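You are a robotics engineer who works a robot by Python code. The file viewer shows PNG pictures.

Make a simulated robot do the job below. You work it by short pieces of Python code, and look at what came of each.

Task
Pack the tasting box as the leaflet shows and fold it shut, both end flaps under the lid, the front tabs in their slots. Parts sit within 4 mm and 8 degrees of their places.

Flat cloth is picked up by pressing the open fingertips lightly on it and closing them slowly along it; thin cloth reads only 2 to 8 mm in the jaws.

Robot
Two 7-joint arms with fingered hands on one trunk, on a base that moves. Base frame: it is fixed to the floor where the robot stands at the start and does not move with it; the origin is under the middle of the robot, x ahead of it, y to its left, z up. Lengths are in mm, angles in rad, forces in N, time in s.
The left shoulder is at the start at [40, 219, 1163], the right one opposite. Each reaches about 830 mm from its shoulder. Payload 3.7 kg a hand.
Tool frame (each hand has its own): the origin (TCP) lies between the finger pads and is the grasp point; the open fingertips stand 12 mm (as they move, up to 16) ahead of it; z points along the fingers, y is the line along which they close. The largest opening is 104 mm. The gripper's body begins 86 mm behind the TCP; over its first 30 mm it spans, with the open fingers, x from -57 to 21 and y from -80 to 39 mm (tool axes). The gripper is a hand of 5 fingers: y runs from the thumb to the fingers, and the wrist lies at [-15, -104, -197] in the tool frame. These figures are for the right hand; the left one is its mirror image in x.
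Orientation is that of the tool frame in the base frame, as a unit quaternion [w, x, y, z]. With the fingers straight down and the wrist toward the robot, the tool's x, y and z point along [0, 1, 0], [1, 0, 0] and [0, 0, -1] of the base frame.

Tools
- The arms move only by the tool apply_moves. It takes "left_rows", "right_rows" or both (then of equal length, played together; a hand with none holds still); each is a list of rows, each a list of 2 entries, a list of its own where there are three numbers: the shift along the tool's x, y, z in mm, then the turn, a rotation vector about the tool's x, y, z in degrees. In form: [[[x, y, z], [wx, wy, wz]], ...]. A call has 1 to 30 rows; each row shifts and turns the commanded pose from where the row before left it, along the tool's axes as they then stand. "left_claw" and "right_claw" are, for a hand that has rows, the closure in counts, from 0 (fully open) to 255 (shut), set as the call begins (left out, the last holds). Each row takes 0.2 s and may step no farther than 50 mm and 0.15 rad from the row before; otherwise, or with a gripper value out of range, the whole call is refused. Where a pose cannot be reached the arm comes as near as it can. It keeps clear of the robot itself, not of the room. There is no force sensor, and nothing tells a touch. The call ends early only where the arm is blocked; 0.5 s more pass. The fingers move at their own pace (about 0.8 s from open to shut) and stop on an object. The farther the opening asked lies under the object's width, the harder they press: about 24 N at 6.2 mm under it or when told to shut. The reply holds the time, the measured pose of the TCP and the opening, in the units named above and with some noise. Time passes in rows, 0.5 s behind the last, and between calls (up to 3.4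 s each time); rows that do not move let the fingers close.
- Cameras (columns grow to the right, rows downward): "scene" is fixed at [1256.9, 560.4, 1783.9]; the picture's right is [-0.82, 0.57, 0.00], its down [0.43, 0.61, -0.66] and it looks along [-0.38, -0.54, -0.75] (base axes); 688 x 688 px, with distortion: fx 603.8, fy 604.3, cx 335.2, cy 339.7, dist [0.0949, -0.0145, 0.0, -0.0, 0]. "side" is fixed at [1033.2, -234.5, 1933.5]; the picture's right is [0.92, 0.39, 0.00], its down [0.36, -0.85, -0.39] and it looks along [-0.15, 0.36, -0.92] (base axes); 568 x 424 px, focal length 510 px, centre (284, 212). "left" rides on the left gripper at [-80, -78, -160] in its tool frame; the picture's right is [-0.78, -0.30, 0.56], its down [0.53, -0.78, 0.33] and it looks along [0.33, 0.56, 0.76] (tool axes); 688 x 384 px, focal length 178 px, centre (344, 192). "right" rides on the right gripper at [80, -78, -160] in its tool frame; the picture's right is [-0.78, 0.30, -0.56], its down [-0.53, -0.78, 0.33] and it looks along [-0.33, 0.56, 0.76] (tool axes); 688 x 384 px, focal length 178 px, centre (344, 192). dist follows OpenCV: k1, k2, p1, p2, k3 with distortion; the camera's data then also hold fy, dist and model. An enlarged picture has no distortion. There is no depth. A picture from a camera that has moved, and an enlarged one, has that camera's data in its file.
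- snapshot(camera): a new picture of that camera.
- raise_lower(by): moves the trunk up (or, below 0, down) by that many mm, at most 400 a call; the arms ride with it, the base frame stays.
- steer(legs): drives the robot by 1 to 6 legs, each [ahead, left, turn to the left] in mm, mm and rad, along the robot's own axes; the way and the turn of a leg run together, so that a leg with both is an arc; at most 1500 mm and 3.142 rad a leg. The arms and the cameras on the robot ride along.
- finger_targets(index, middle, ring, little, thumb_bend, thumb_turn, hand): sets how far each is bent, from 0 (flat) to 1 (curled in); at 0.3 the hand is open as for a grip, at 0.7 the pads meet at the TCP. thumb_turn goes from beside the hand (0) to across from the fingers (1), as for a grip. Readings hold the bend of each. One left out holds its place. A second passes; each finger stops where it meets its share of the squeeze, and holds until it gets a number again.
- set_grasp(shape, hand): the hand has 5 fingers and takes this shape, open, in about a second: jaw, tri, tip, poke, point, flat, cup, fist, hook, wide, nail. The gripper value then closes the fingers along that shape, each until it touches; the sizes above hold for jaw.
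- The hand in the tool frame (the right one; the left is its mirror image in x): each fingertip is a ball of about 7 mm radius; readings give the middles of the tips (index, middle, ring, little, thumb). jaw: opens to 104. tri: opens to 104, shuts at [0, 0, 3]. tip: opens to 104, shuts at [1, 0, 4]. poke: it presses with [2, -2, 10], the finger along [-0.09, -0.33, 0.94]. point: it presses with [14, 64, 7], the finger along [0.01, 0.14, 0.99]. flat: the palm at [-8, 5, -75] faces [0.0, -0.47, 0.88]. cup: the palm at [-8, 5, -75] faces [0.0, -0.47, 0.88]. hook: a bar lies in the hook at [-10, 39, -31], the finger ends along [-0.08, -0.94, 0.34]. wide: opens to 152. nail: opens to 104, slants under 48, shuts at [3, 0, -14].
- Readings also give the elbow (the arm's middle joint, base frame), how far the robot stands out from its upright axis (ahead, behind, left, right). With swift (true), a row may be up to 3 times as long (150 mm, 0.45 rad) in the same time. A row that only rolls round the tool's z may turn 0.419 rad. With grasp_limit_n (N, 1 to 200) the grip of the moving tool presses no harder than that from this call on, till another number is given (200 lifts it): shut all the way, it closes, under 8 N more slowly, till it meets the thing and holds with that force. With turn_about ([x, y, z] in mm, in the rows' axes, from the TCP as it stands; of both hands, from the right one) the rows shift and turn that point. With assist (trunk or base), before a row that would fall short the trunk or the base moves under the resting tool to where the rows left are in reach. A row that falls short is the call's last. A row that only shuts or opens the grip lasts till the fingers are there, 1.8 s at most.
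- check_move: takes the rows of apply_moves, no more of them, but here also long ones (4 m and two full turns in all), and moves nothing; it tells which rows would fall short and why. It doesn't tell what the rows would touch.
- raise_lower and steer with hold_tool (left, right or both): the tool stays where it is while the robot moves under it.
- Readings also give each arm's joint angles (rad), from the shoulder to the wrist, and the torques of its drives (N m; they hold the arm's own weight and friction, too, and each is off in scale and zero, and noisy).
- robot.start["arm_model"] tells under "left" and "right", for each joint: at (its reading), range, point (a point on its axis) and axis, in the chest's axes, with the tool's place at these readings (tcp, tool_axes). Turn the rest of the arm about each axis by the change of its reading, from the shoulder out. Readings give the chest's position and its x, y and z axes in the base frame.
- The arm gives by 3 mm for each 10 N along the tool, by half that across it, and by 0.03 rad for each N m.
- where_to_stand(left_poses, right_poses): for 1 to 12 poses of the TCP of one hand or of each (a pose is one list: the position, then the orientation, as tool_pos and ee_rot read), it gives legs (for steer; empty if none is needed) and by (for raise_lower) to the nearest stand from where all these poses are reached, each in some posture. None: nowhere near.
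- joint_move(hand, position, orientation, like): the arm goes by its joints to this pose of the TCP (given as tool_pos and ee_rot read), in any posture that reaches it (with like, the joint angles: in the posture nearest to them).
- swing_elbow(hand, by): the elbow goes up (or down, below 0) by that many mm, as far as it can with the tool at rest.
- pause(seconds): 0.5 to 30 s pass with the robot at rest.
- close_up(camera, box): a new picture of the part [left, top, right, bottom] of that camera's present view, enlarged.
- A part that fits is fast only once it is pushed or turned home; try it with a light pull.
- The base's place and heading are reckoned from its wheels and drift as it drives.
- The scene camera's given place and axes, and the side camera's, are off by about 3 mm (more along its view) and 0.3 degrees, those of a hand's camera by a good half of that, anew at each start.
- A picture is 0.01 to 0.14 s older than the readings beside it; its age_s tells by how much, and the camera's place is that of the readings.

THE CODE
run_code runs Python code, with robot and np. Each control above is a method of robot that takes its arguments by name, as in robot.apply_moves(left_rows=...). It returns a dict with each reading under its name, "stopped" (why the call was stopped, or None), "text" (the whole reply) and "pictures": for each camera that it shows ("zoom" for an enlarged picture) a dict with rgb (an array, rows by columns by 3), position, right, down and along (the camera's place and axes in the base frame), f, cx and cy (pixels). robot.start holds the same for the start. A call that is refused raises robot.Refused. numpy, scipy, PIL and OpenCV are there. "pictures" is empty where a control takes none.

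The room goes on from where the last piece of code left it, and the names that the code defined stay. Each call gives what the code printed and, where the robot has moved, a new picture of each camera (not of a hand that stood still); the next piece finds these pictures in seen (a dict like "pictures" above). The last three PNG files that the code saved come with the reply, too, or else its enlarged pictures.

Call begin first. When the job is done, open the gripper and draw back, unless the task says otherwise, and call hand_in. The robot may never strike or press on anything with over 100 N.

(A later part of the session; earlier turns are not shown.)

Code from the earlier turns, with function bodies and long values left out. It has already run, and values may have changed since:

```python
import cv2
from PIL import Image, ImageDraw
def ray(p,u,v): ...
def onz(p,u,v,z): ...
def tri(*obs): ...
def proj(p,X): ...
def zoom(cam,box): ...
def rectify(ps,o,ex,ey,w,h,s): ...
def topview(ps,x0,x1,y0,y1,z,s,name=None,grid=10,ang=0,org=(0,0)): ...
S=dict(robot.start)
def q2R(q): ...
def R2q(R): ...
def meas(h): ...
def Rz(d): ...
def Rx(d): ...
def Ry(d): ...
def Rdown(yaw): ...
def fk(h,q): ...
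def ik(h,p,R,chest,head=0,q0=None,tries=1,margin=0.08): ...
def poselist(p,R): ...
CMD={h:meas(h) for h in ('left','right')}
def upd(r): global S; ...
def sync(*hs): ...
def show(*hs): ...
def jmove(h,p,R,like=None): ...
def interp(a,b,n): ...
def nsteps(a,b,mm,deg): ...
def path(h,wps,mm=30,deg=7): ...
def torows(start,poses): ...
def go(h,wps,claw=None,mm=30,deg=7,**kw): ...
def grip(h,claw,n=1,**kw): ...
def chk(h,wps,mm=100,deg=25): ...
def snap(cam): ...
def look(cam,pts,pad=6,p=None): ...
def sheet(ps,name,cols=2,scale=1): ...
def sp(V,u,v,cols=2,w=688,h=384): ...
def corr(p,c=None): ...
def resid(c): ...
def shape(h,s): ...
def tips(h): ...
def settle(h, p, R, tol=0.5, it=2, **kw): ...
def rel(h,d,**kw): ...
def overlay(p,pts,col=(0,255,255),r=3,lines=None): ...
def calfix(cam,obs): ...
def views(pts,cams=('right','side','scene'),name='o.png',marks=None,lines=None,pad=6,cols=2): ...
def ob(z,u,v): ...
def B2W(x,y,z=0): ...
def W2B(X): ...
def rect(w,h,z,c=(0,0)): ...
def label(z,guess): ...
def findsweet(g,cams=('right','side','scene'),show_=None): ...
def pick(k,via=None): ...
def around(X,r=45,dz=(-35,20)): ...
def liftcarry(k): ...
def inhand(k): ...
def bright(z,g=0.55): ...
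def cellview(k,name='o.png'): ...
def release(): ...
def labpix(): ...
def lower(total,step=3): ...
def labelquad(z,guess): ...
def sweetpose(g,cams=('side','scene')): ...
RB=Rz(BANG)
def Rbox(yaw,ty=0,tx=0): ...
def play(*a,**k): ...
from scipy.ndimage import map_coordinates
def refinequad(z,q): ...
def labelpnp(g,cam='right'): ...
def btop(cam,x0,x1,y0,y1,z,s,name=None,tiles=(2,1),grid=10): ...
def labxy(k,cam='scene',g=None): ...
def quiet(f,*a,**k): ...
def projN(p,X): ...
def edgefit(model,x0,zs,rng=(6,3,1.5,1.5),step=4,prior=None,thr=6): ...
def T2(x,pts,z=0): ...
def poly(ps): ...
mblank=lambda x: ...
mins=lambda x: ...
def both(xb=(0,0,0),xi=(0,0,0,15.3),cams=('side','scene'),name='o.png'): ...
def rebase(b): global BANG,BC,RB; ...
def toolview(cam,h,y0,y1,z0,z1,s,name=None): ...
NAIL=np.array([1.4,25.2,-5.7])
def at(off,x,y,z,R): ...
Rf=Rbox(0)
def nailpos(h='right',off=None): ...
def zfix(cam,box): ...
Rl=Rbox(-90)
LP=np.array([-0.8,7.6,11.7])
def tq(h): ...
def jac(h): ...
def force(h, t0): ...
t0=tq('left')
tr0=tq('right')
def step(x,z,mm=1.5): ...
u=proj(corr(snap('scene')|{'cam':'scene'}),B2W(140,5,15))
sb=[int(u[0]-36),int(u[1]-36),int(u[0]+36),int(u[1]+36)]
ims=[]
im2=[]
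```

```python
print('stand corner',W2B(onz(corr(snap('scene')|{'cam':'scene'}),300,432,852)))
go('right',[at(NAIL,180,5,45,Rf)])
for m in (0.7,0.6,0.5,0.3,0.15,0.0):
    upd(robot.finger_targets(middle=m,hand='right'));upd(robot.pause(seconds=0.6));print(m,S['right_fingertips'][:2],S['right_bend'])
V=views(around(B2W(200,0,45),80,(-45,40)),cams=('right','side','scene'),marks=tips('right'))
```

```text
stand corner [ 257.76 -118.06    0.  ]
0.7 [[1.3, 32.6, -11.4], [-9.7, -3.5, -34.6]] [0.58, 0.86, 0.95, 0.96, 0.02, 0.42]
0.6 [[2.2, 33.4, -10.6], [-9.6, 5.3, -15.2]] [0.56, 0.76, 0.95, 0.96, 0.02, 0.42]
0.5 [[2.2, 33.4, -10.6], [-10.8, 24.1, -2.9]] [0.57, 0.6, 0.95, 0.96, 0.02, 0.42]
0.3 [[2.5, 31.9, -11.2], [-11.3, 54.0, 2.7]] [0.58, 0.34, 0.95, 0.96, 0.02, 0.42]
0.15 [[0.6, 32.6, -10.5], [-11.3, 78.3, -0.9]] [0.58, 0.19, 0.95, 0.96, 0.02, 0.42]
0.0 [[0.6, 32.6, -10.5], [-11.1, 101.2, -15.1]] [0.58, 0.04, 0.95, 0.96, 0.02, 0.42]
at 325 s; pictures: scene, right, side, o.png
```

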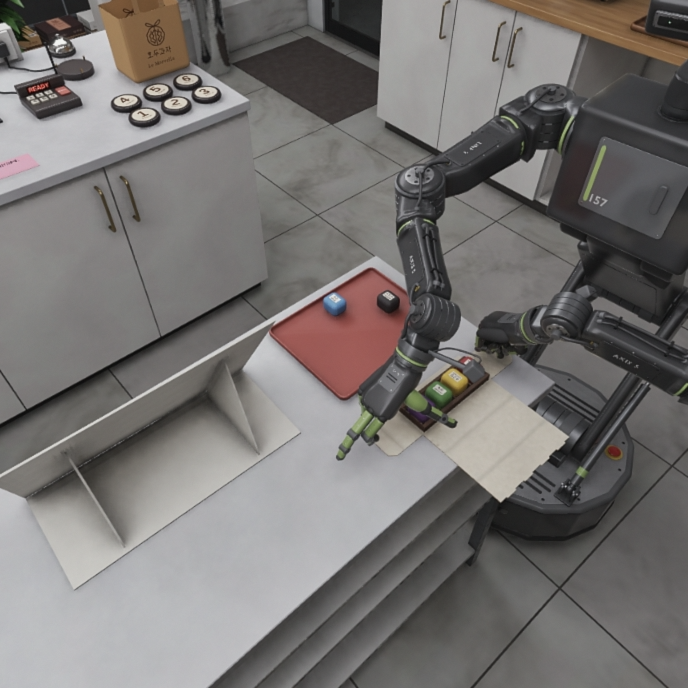

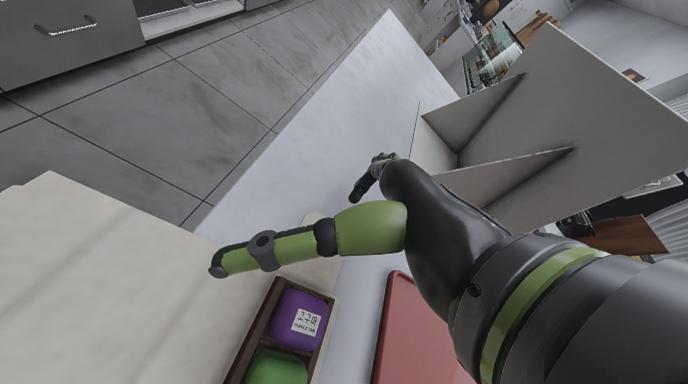

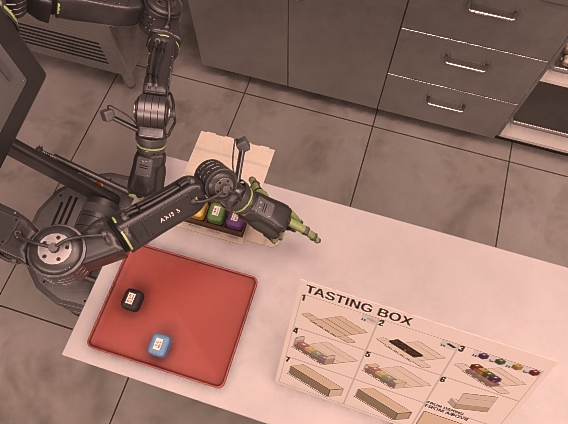

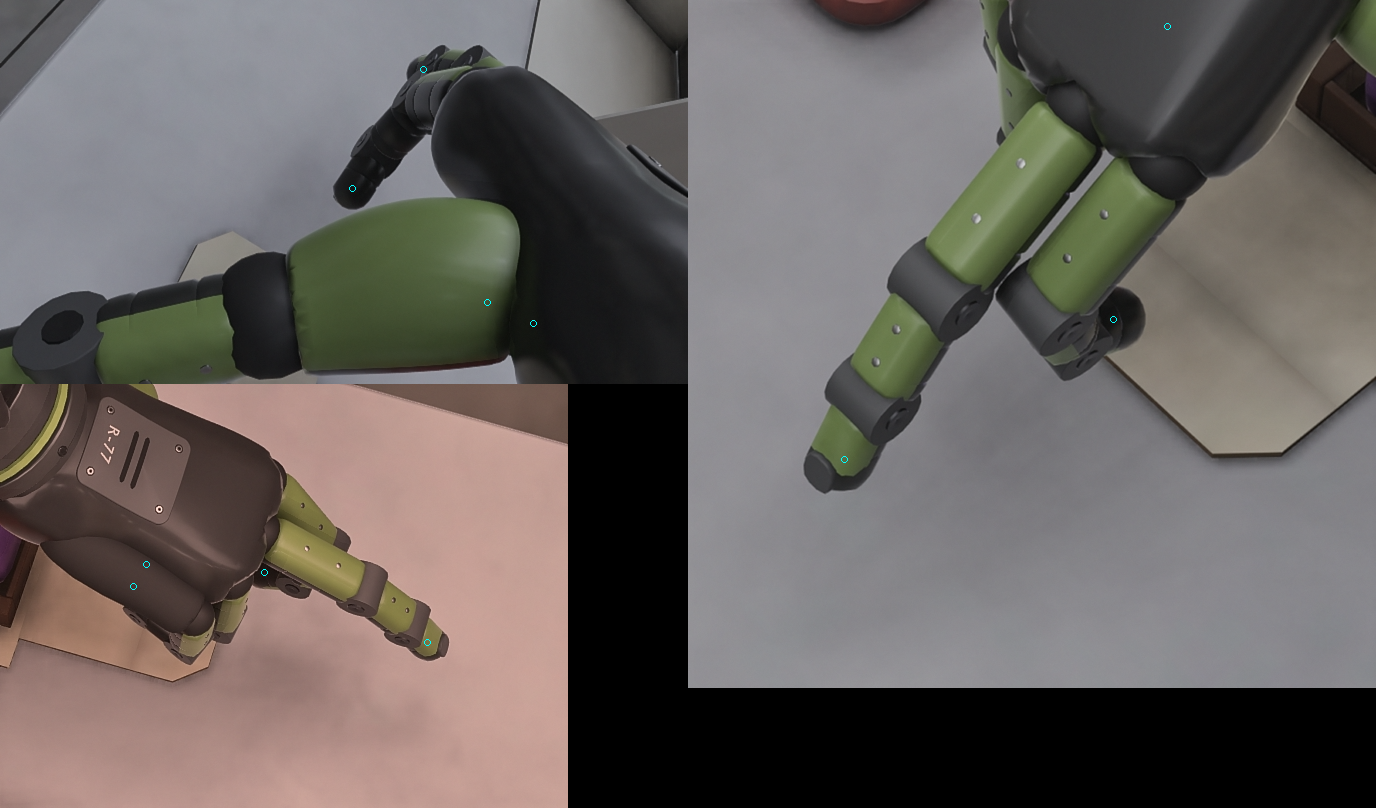

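```python
for m in (0.5,0.62,0.68,0.0):
    upd(robot.finger_targets(middle=m,hand='right'));upd(robot.pause(seconds=1.0));print(m,S['right_fingertips'][:2],S['right_bend'])
upd(robot.pause(seconds=1.5));print(S['right_fingertips'][:2])
NAIL=np.array(S['right_fingertips'][0])+[0,-3.3,7.6]
def touchdown(h,off,x,y,R,z0=3,zmin=-6,fz=1.5,st=1.0):
    go(h,[at(off,x,y,z0+6,R)+(10,),at(off,x,y,z0,R)+(3,)]);t0=tq(h);z=z0
    while z>zmin:
        z-=st;go(h,[at(off,x,y,z,R)]);f=force(h,t0)
        if f[2]>fz: break
    print('touch at',z,nailpos(h,off),f);return z,t0
zt,tr0=touchdown('right',NAIL,178,5,Rf)
```

```text
0.5 [[0.6, 32.6, -10.5], [-11.3, 59.5, 6.7]] [0.58, 0.29, 0.95, 0.96, 0.02, 0.42]
0.62 [[3.2, 31.6, -10.7], [-11.9, 20.0, 4.9]] [0.58, 0.59, 0.95, 0.96, 0.01, 0.42]
0.68 [[1.1, 32.2, -10.7], [-12.7, 9.7, 3.9]] [0.58, 0.68, 0.95, 0.96, 0.01, 0.42]
0.0 [[2.3, 33.3, -11.4], [-10.4, 42.9, 9.8]] [0.57, 0.4, 0.95, 0.96, 0.01, 0.42]
[[1.1, 32.4, -11.5], [-12.0, 73.7, 4.2]]
touch at -1.0 [178.12   3.07  -0.96] [0.34 0.08 2.75]
at 341 s; pictures: scene, right, side
```

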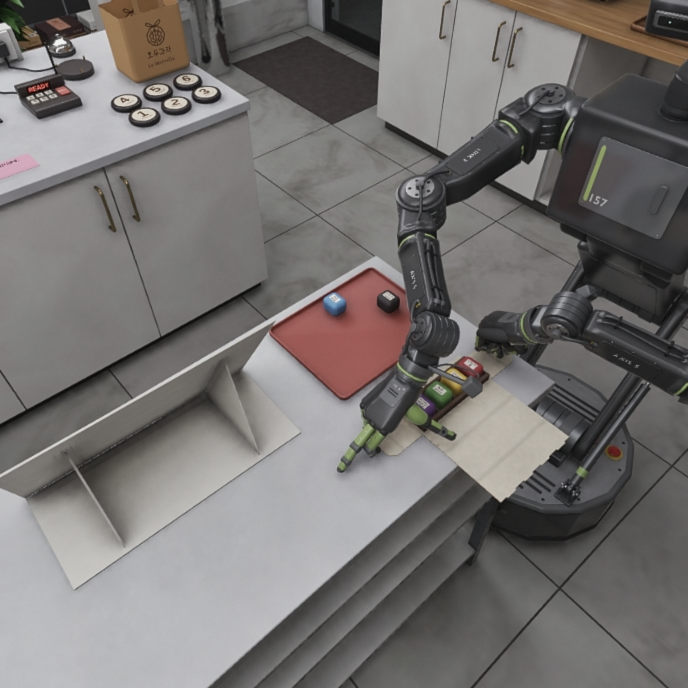

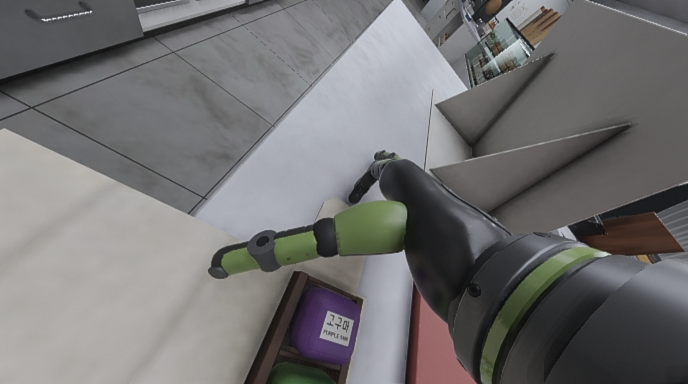

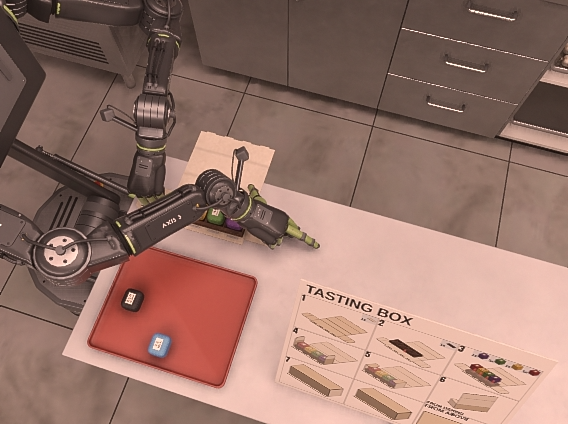

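```python
print(S['right_fingertips'][:2],S['right_bend'])
ims=[];im2=[]
def step(x,z,mm=1.5,y=5,pic=True):
    go('right',[at(NAIL,x,y,z,Rf)+(mm,)]);print(round(x,1),round(z,1),nailpos(),force('right',tr0),S['right_fingertips'][:2])
    if pic:
        ims.append(Image.fromarray(bright(zfix('scene',sb))['rgb']).resize((460,460)))
        im2.append(Image.fromarray(bright(zfix('right',[315,175,395,220]))['rgb']).resize((460,257)))
step(171,-1,pic=False);step(168.5,-1,pic=False);step(166.5,-0.8);step(166.5,2,pic=False);step(166.3,6)
r_=71.0;th=11;step(95.3+r_*np.cos(np.radians(th)),r_*np.sin(np.radians(th)),2)
sheet(ims+im2,'a.png',cols=3)
```

```text
[[0.5, 32.2, -11.2], [-10.2, 105.7, -18.7]] [0.58, 0.0, 0.95, 0.96, 0.02, 0.42]
171 -1 [172.71   4.25  -1.76] [3.62 1.13 2.08] [[-0.1, 31.3, -11.3], [-10.2, 105.7, -18.7]]
168.5 -1 [170.05   3.37  -0.35] [3.51 0.42 3.63] [[1.7, 34.0, -11.0], [-10.2, 105.7, -18.7]]
166.5 -0.8 [168.46   4.32  -0.09] [4.67 0.61 4.01] [[1.0, 36.3, -10.5], [-10.2, 105.7, -18.7]]
166.5 2 [165.77   3.59   0.13] [ 3.29  0.66 -0.25] [[1.0, 36.1, -10.2], [-10.2, 105.7, -18.7]]
166.3 6 [166.99   5.36   6.03] [ 0.97 -0.72  1.24] [[0.6, 35.3, -10.9], [-10.2, 105.7, -18.7]]
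165.0 13.5 [166.14   4.15  11.53] [ 2.78  0.93 -0.07] [[0.6, 35.3, -10.9], [-10.2, 105.7, -18.7]]
at 347 s; pictures: scene, right, side, a.png
```

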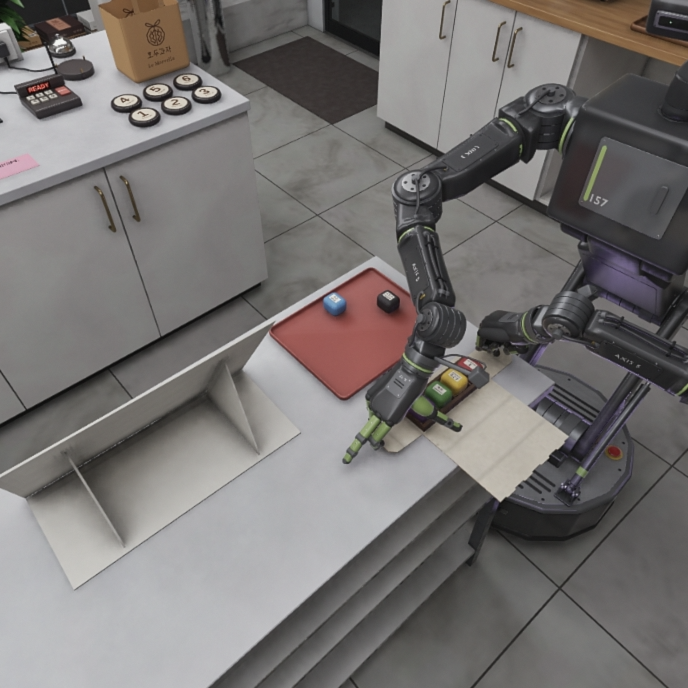

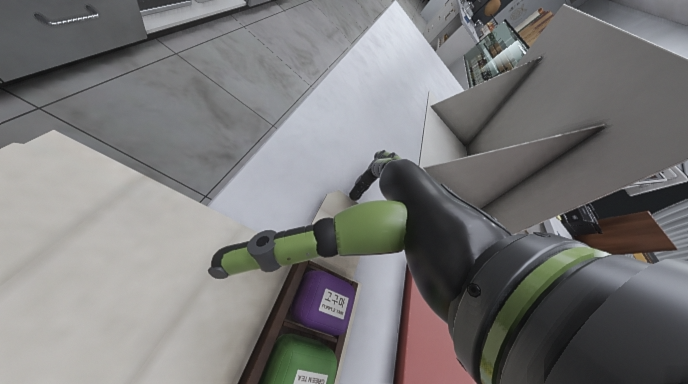

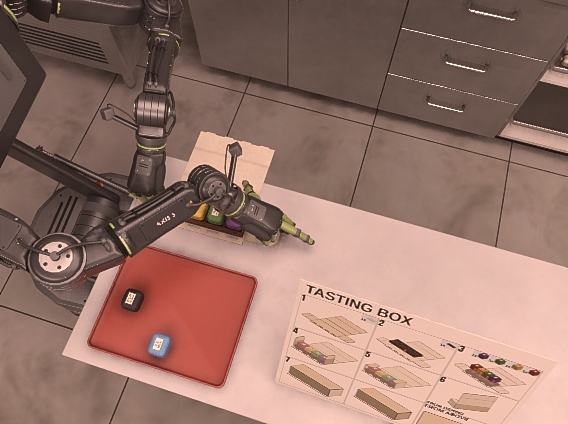

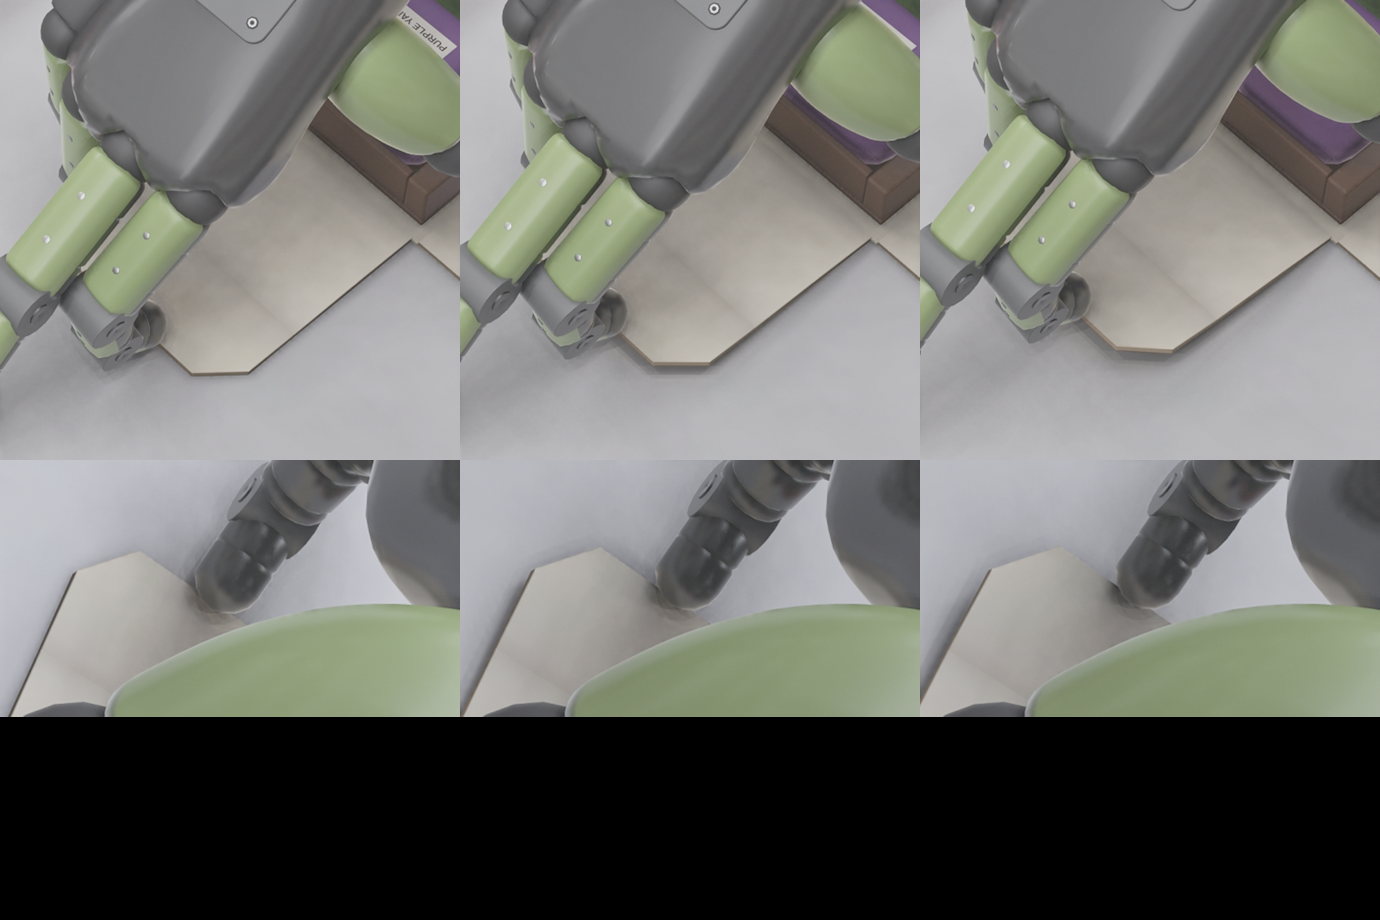

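```python
ims=[];im2=[]
r_=70.3;th=16;step(95.3+r_*np.cos(np.radians(th)),r_*np.sin(np.radians(th)),2)
for m,t in ((0.5,2),(0.66,2)):
    upd(robot.finger_targets(middle=m,hand='right'));upd(robot.pause(seconds=t));print(m,S['right_fingertips'][:2],S['right_bend'],force('right',tr0))
    ims.append(Image.fromarray(bright(zfix('scene',sb))['rgb']).resize((460,460)))
    im2.append(Image.fromarray(bright(zfix('right',[315,175,395,220]))['rgb']).resize((460,257)))
sheet(ims+im2,'a.png',cols=3);print([W2B(t) for t in tips('right')[:2]])
```

```text
162.9 19.4 [165.2    3.09  18.03] [2.78 0.81 0.18] [[1.0, 36.2, -11.4], [-10.2, 105.7, -18.7]]
0.5 [[2.0, 36.7, -10.7], [-12.1, 45.8, 8.2]] [0.53, 0.38, 0.95, 0.96, 0.02, 0.42] [ 2.59 -0.2   0.91]
0.66 [[3.4, 34.5, -11.2], [-11.4, 31.1, 7.5]] [0.55, 0.5, 0.95, 0.96, 0.0, 0.42] [ 4.7  -0.58  1.81]
[array([170.56,   4.9 ,  25.97]), array([167.17,  -9.83,   7.21])]
at 355 s; pictures: scene, right, side, a.png
```

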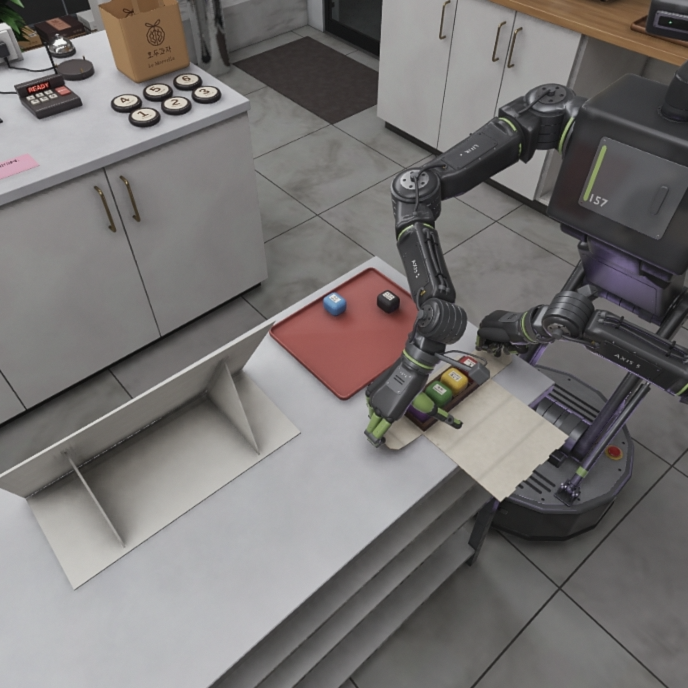

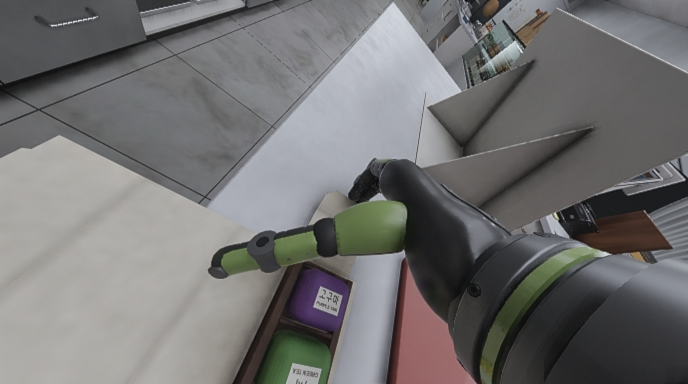

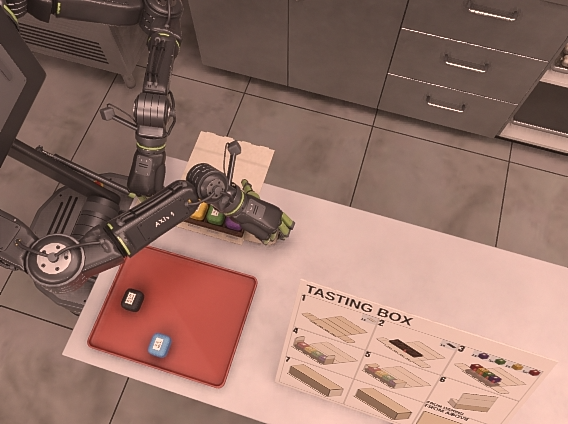

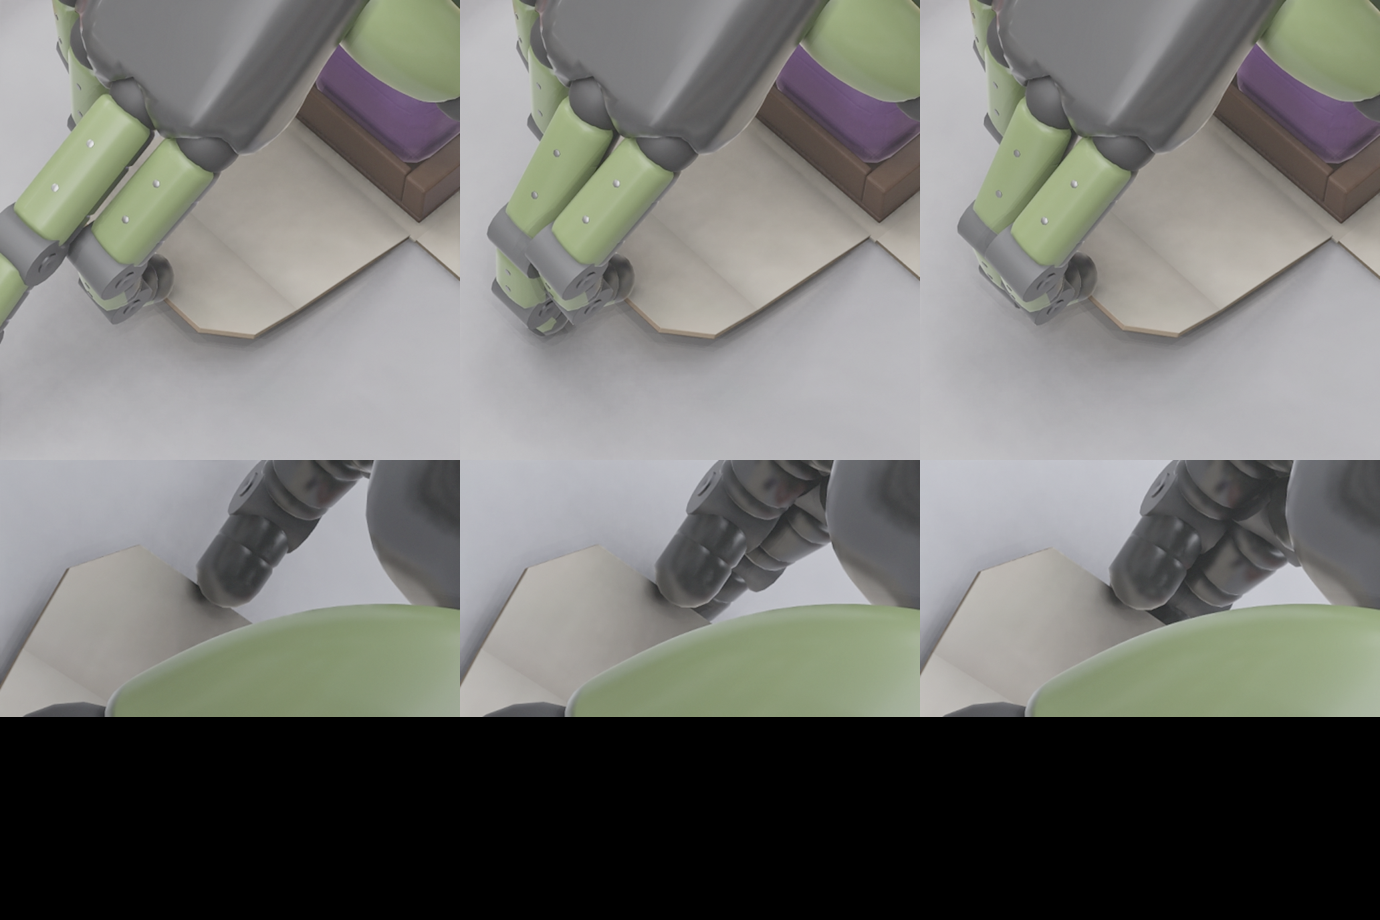

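```python
ims=[];im2=[]
def pic():
    ims.append(Image.fromarray(bright(zfix('scene',sb))['rgb']).resize((460,460)))
    im2.append(Image.fromarray(bright(zfix('right',[315,175,395,220]))['rgb']).resize((460,257)))
upd(robot.finger_targets(index=0.35,hand='right'));pic();print(S['right_fingertips'][:2],S['right_bend'],force('right',tr0))
upd(robot.pause(seconds=1.5));pic();print(S['right_fingertips'][:2],S['right_bend'],force('right',tr0))
upd(robot.finger_targets(middle=0.6,hand='right'));upd(robot.pause(seconds=1));pic();print(S['right_fingertips'][:2],S['right_bend'],force('right',tr0))
sheet(ims+im2,'a.png',cols=3);print([W2B(t) for t in tips('right')[:2]])
```

```text
[[4.9, 36.9, -6.0], [-8.7, 24.0, 5.1]] [0.51, 0.56, 0.95, 0.96, 0.0, 0.42] [ 1.08 -0.63  1.3 ]
[[4.6, 39.2, -1.6], [-9.2, 16.8, 3.3]] [0.48, 0.63, 0.95, 0.96, 0.0, 0.42] [0.67 0.13 1.21]
[[4.0, 54.1, 0.9], [-9.4, 23.2, 2.8]] [0.35, 0.59, 0.95, 0.96, 0.0, 0.42] [ 0.54  0.07 -0.33]
[array([188.05,   7.63,  12.97]), array([157.2 ,  -5.88,  11.11])]
at 361 s; pictures: scene, right, side, a.png
```

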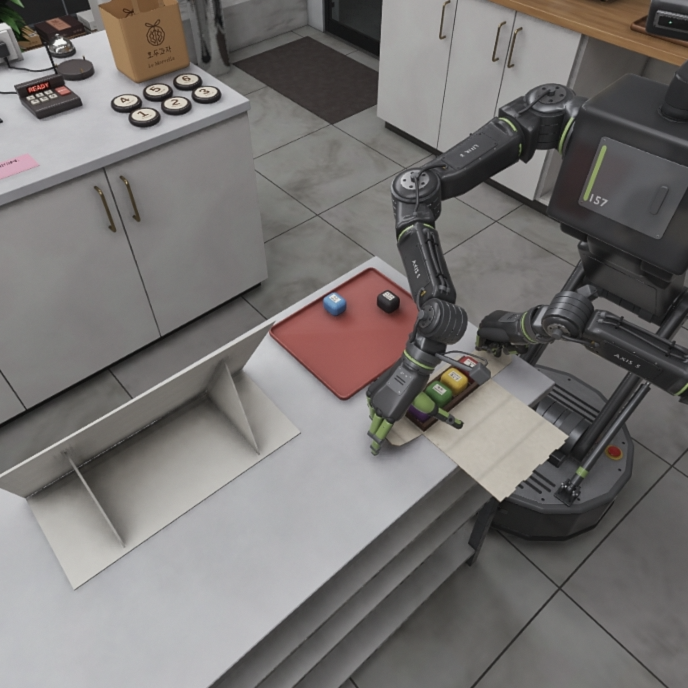

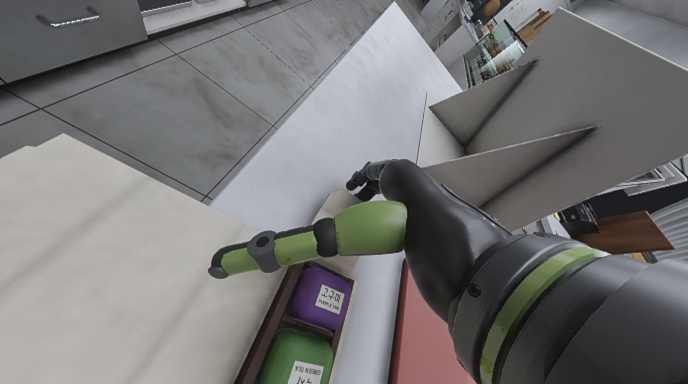

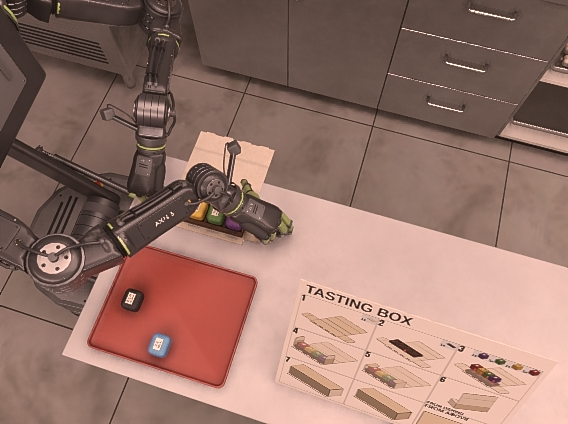

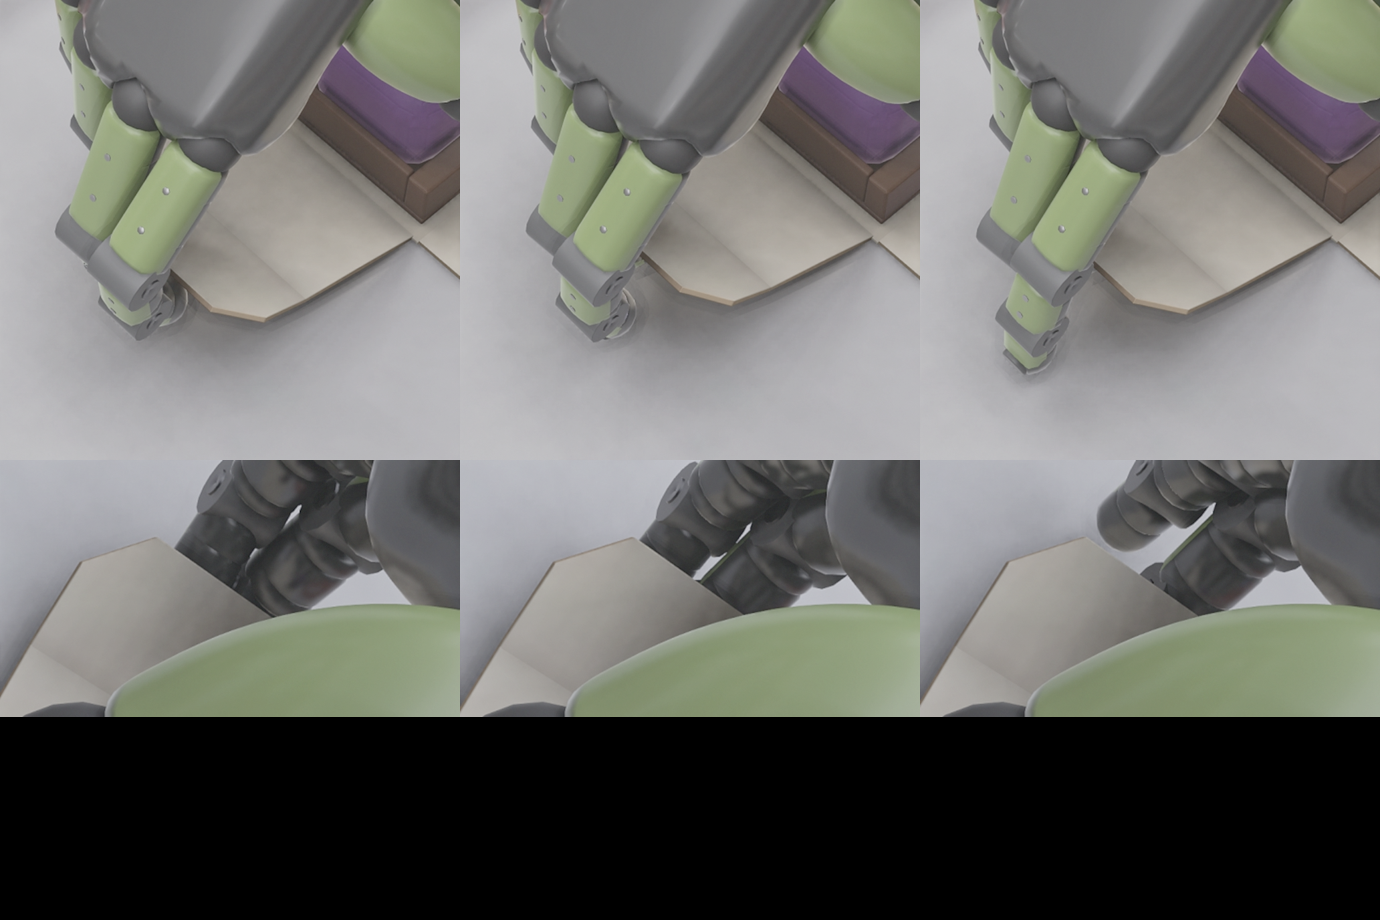

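```python
upd(robot.finger_targets(index=0.58,hand='right'));upd(robot.pause(seconds=2));print(S['right_fingertips'][:2])
MID=np.array(S['right_fingertips'][1])
HX=95.3;HZ=-0.75
def endpts(s,t1,t2,b=(0,0,0),off=0):
    a1=np.radians(t1);a2=np.radians(t1+t2);o=[]
    for u,y in [(0,34),(47.4,34),(65.4,34),(77.4,24),(77.4,-24),(65.4,-34),(47.4,-34),(0,-34)]:
        u1=min(u,47.4);u2=u-u1
        o.append((s*(HX+u1*np.cos(a1)+u2*np.cos(a2)),y,HZ+u1*np.sin(a1)+u2*np.sin(a2)))
    return T2(b,o)
def mend(s): return lambda x: poly(endpts(s,x[0],x[1]))
def arc(th,r,s=1,d=7.75):
    a=np.radians(th);return s*(HX+r*np.cos(a)+d*np.sin(a)),HZ+r*np.sin(a)-d*np.cos(a)
def fitend(s,g,cams=('scene','side'),name=None,rng=(5,3,1.5,1.5)):
    zs=[look(c,endpts(s,*g)+endpts(s,g[0]-25,g[1])+[B2W(s*80,0,40)],8) for c in cams]
    best=None
    for d1 in(-12,-6,0,6):
        for d2 in (-10,0,10):
            x,e=edgefit(mend(s),(g[0]+d1,g[1]+d2),zs,rng=rng,step=3)
            sc=score(mend(s)(x),zs)
            if best is None or sc>best[0]: best=(sc,x,e)
    print('end',s,best[1],best[2],round(best[0],1))
    im=[overlay(z,[],lines=[list(q) for q in mend(s)(best[1])]) for z in zs]
    if name: sheet(im,name)
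    return best[1],im
def score(segs,zs):
    t=0
    for z in zs:
        pc=corr(z);g=cv2.GaussianBlur(z['rgb'].astype(np.float32),(0,0),1.5)
        gx=cv2.Sobel(g,cv2.CV_32F,1,0);gy=cv2.Sobel(g,cv2.CV_32F,0,1)
        for a,b in segs:
            n=max(3,int(np.linalg.norm(b-a)/2));u=projN(pc,a+(b-a)*np.linspace(.1,.9,n)[:,None]);d=u[-1]-u[0];d/=np.linalg.norm(d)+1e-9
            v=sum(np.abs(map_coordinates(gx[...,c],[u[:,1]-.5,u[:,0]-.5],order=1)*d[1]-map_coordinates(gy[...,c],[u[:,1]-.5,u[:,0]-.5],order=1)*d[0]) for c in range(3))
            t+=np.minimum(v,100).sum()/100
    return t
def foldto(th0,th1,r,h='right',off=None,y=-6,R=None,s=1,dth=3):
    n=max(1,int(np.ceil(abs(th1-th0)/dth)));R=Rf if R is None else R
    ps=[]
    for t in np.linspace(th0,th1,n+1)[1:]:
        x,z=arc(t,r,s);ps.append(at(MID if off is None else off,x,y,z,R))
    go(h,ps)
foldto(18,60,60);print(force('right',tr0),S['right_fingertips'][:2])
x,i1=fitend(1,(60,5),cams=('scene',))
foldto(60,25,60)
x,i2=fitend(1,(35,0),cams=('scene',))
sheet(i1+i2,'a.png')
```

```text
[[7.1, 29.1, 4.6], [-8.7, 20.7, 2.8]]
[0.32 0.12 0.93] [[7.0, 21.0, 5.4], [-8.7, 20.7, 2.8]]
end 1 [66.7  -5.99] 0.55 44.3
end 1 [ 42.68 -12.41] 0.46 46.5
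at 370 s; pictures: scene, right, side, a.png
```

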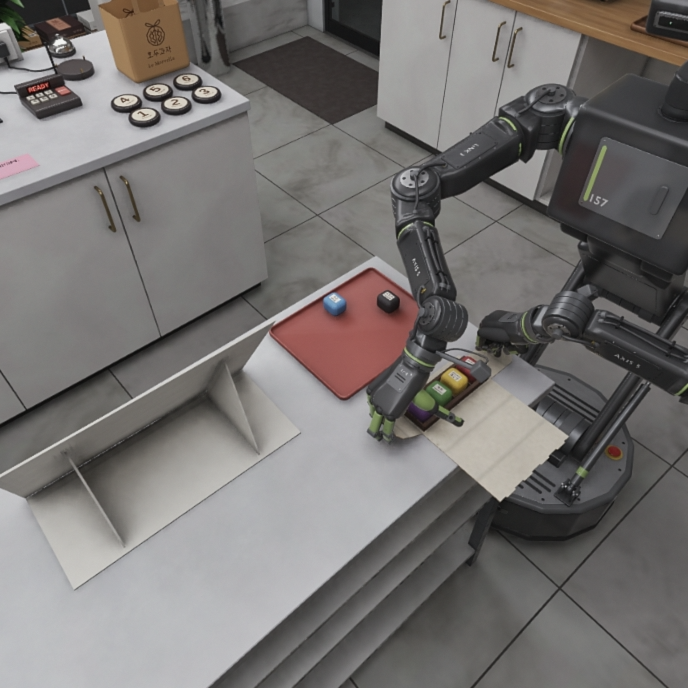

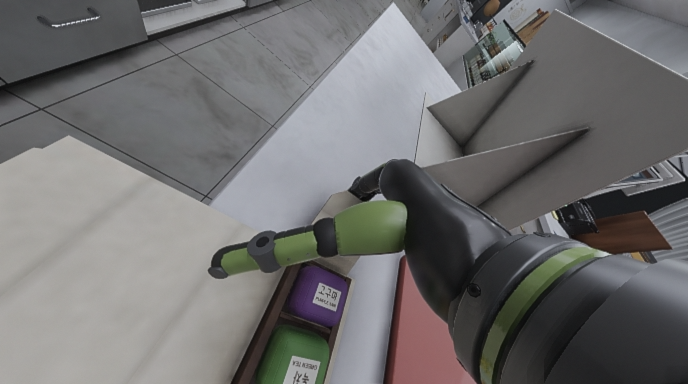

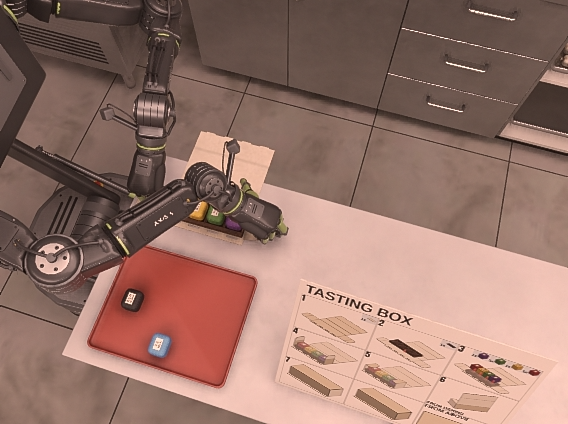

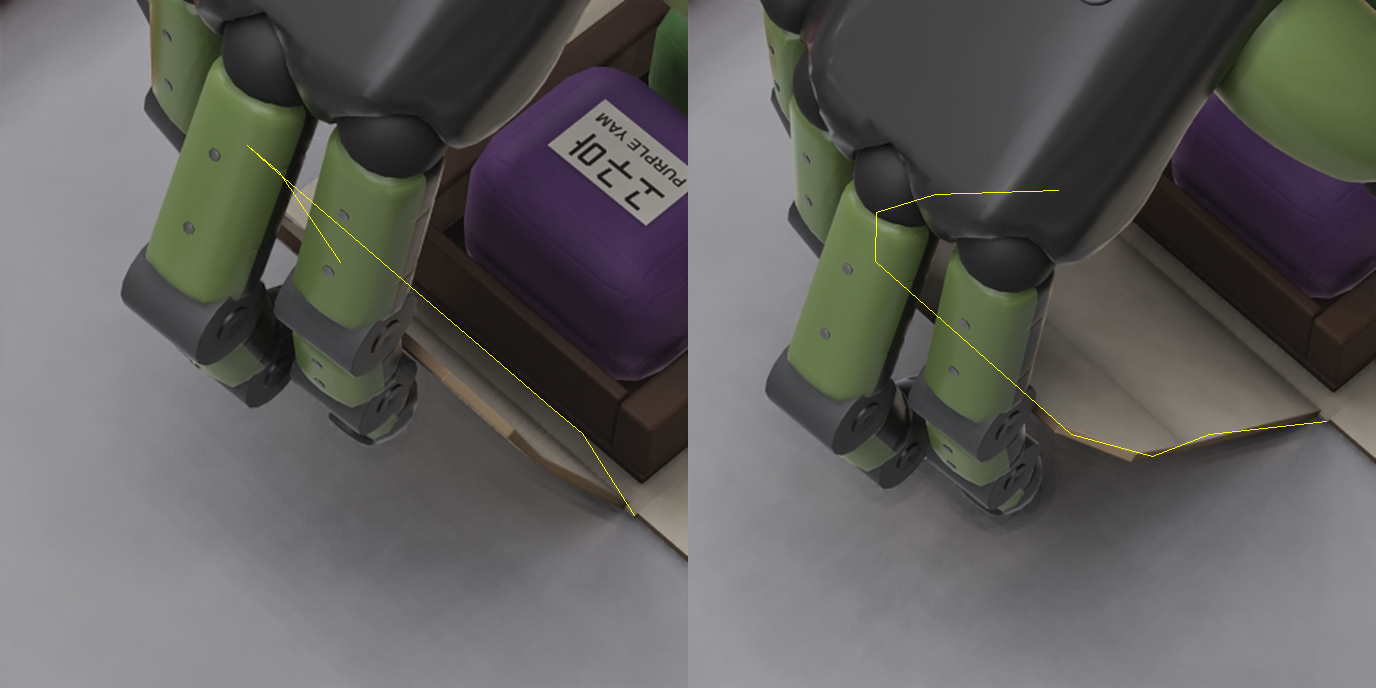

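```python
go('right',[at(MID,185,-6,18,Rf)+(10,),at(MID,185,-6,75,Rf)+(20,),at(MID,120,-130,110,Rbox(20))])
b,i=both((0,0,0),(0,0,0,16));rebase(b)
x,i2=fitend(1,(35,0),cams=('scene','side','right'),name='a.png')
```

```text
blank [-0.86 -1.14 -0.34] 0.86 insert [-0.61 -0.67  0.04 16.22] 0.89 rel [0.25 0.48] 0.38
box frame [695.24 107.3  852.  ] 6.420699911518711
end 1 [33.22 -5.9 ] 0.63 207.0
at 374 s; pictures: scene, right, side, o.png, a.png
```

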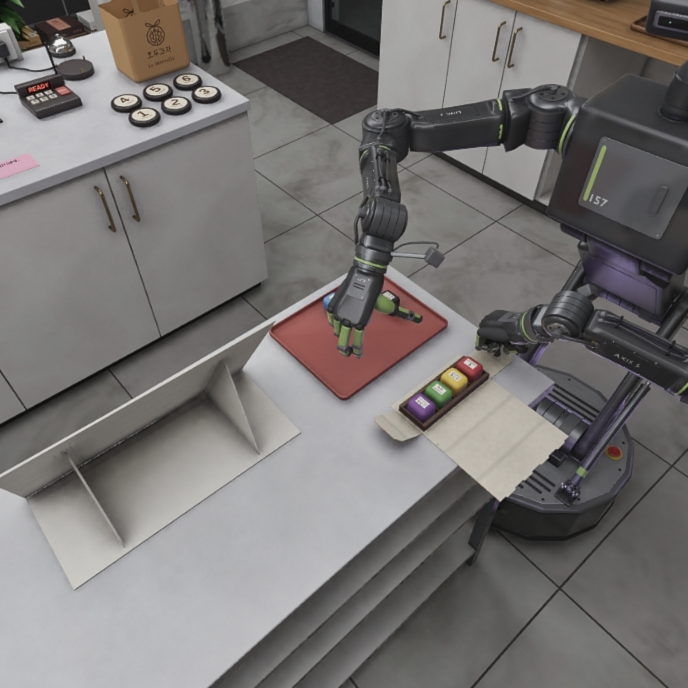

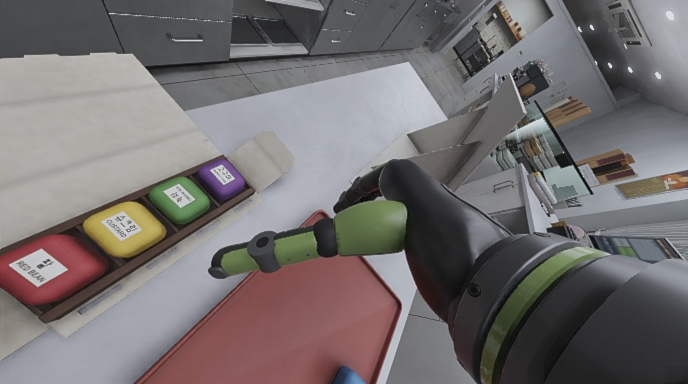

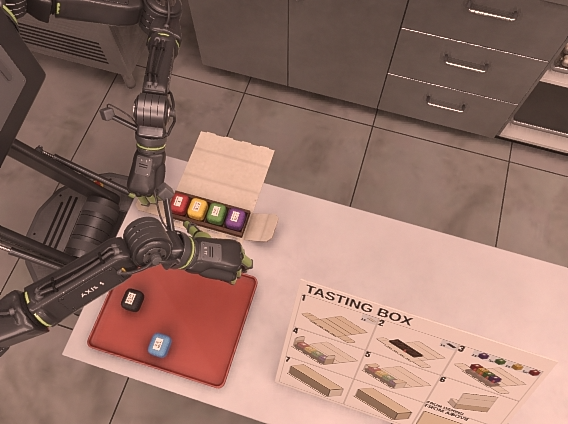

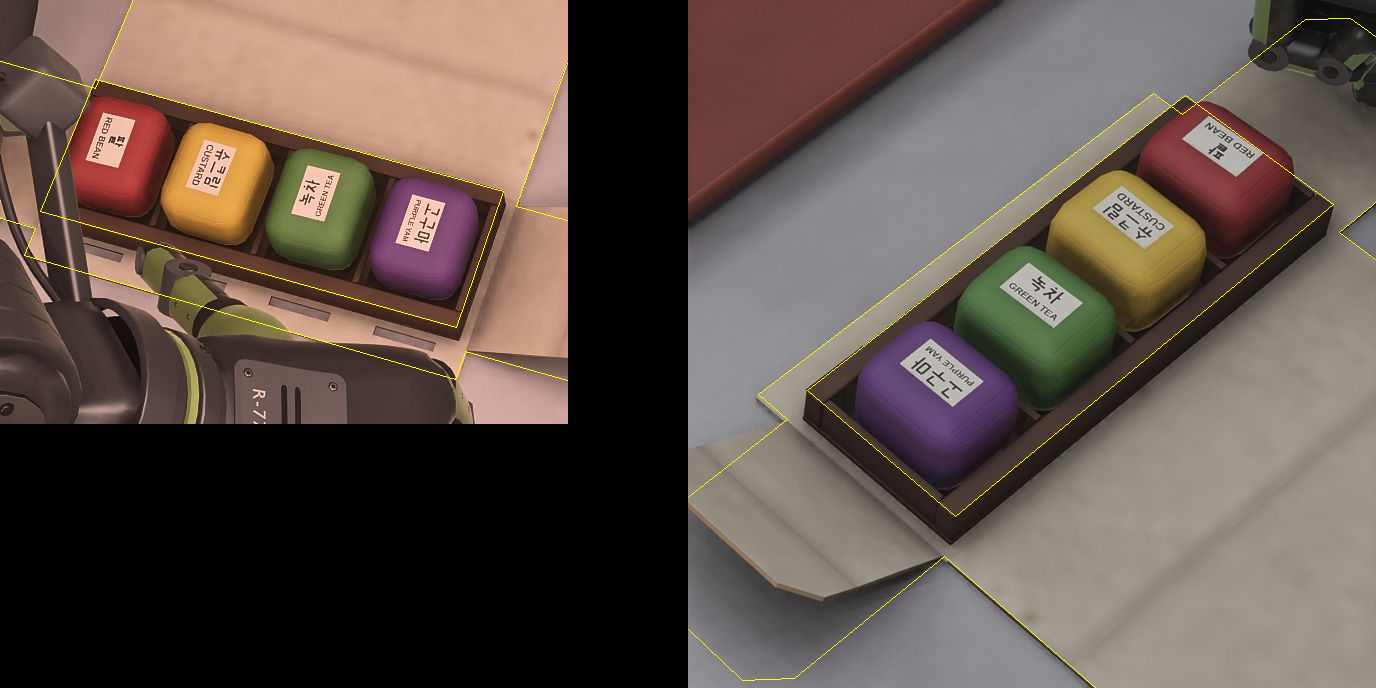

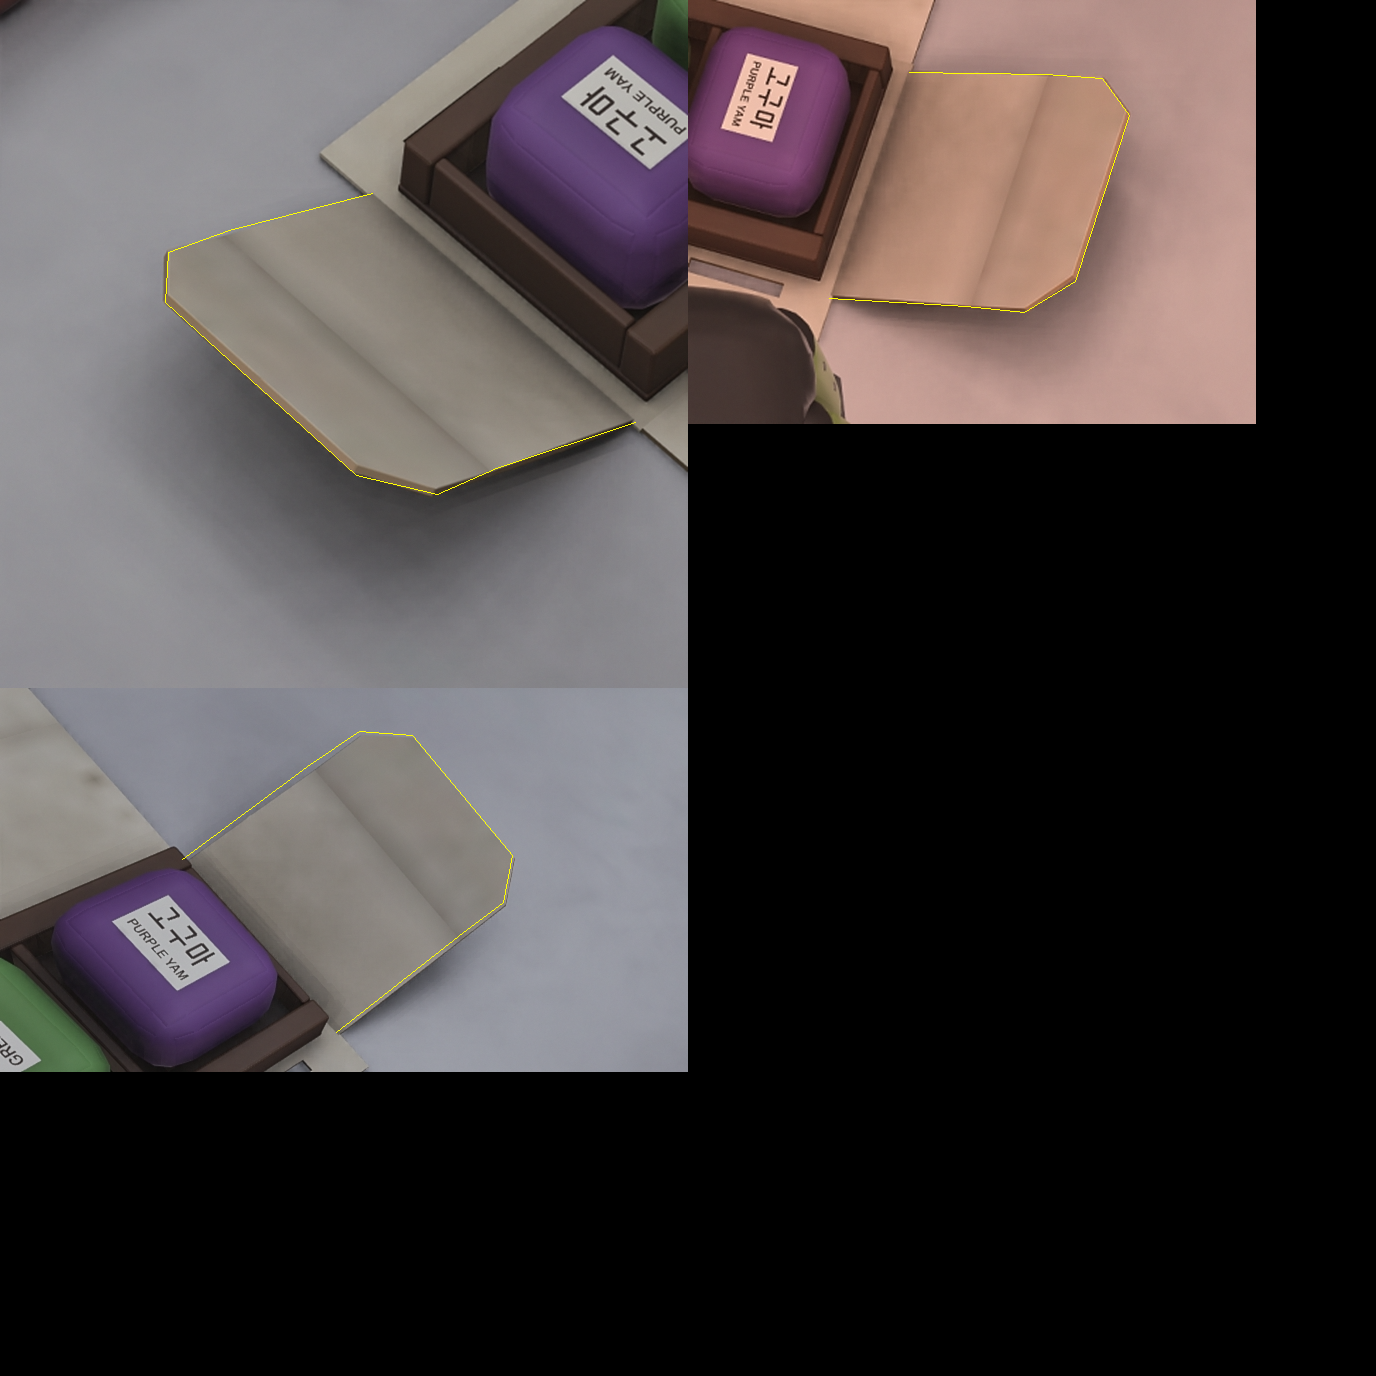

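```python
upd(robot.finger_targets(index=0.58,middle=0.58,ring=0.58,little=0.55,hand='right'));upd(robot.pause(seconds=5));print(S['right_fingertips'])
MID=np.array(S['right_fingertips'][1]);Rf=Rbox(0)
go('right',[at(MID,190,0,90,Rf),at(MID,190,0,14,Rf)+(15,)]);tr0=tq('right')
x,z=arc(22,62);go('right',[at(MID,x,0,z,Rf)+(6,)])
foldto(22,85,62,y=0)
u=proj(corr(snap('scene')|{'cam':'scene'}),B2W(100,5,35));sb=[int(u[0]-40),int(u[1]-40),int(u[0]+40),int(u[1]+40)]
ims=[bright(zfix('scene',sb))]
foldto(85,55,62,y=0)
ims.append(bright(zfix('scene',sb)));sheet(ims,'a.png')
```

```text
[[5.9, 27.2, 5.9], [-10.5, 24.2, 3.1], [-26.9, 17.0, -5.2], [-39.7, 8.7, -25.6], [76.6, -71.7, -36.7]]
at 391 s; pictures: scene, right, left, side, a.png
```

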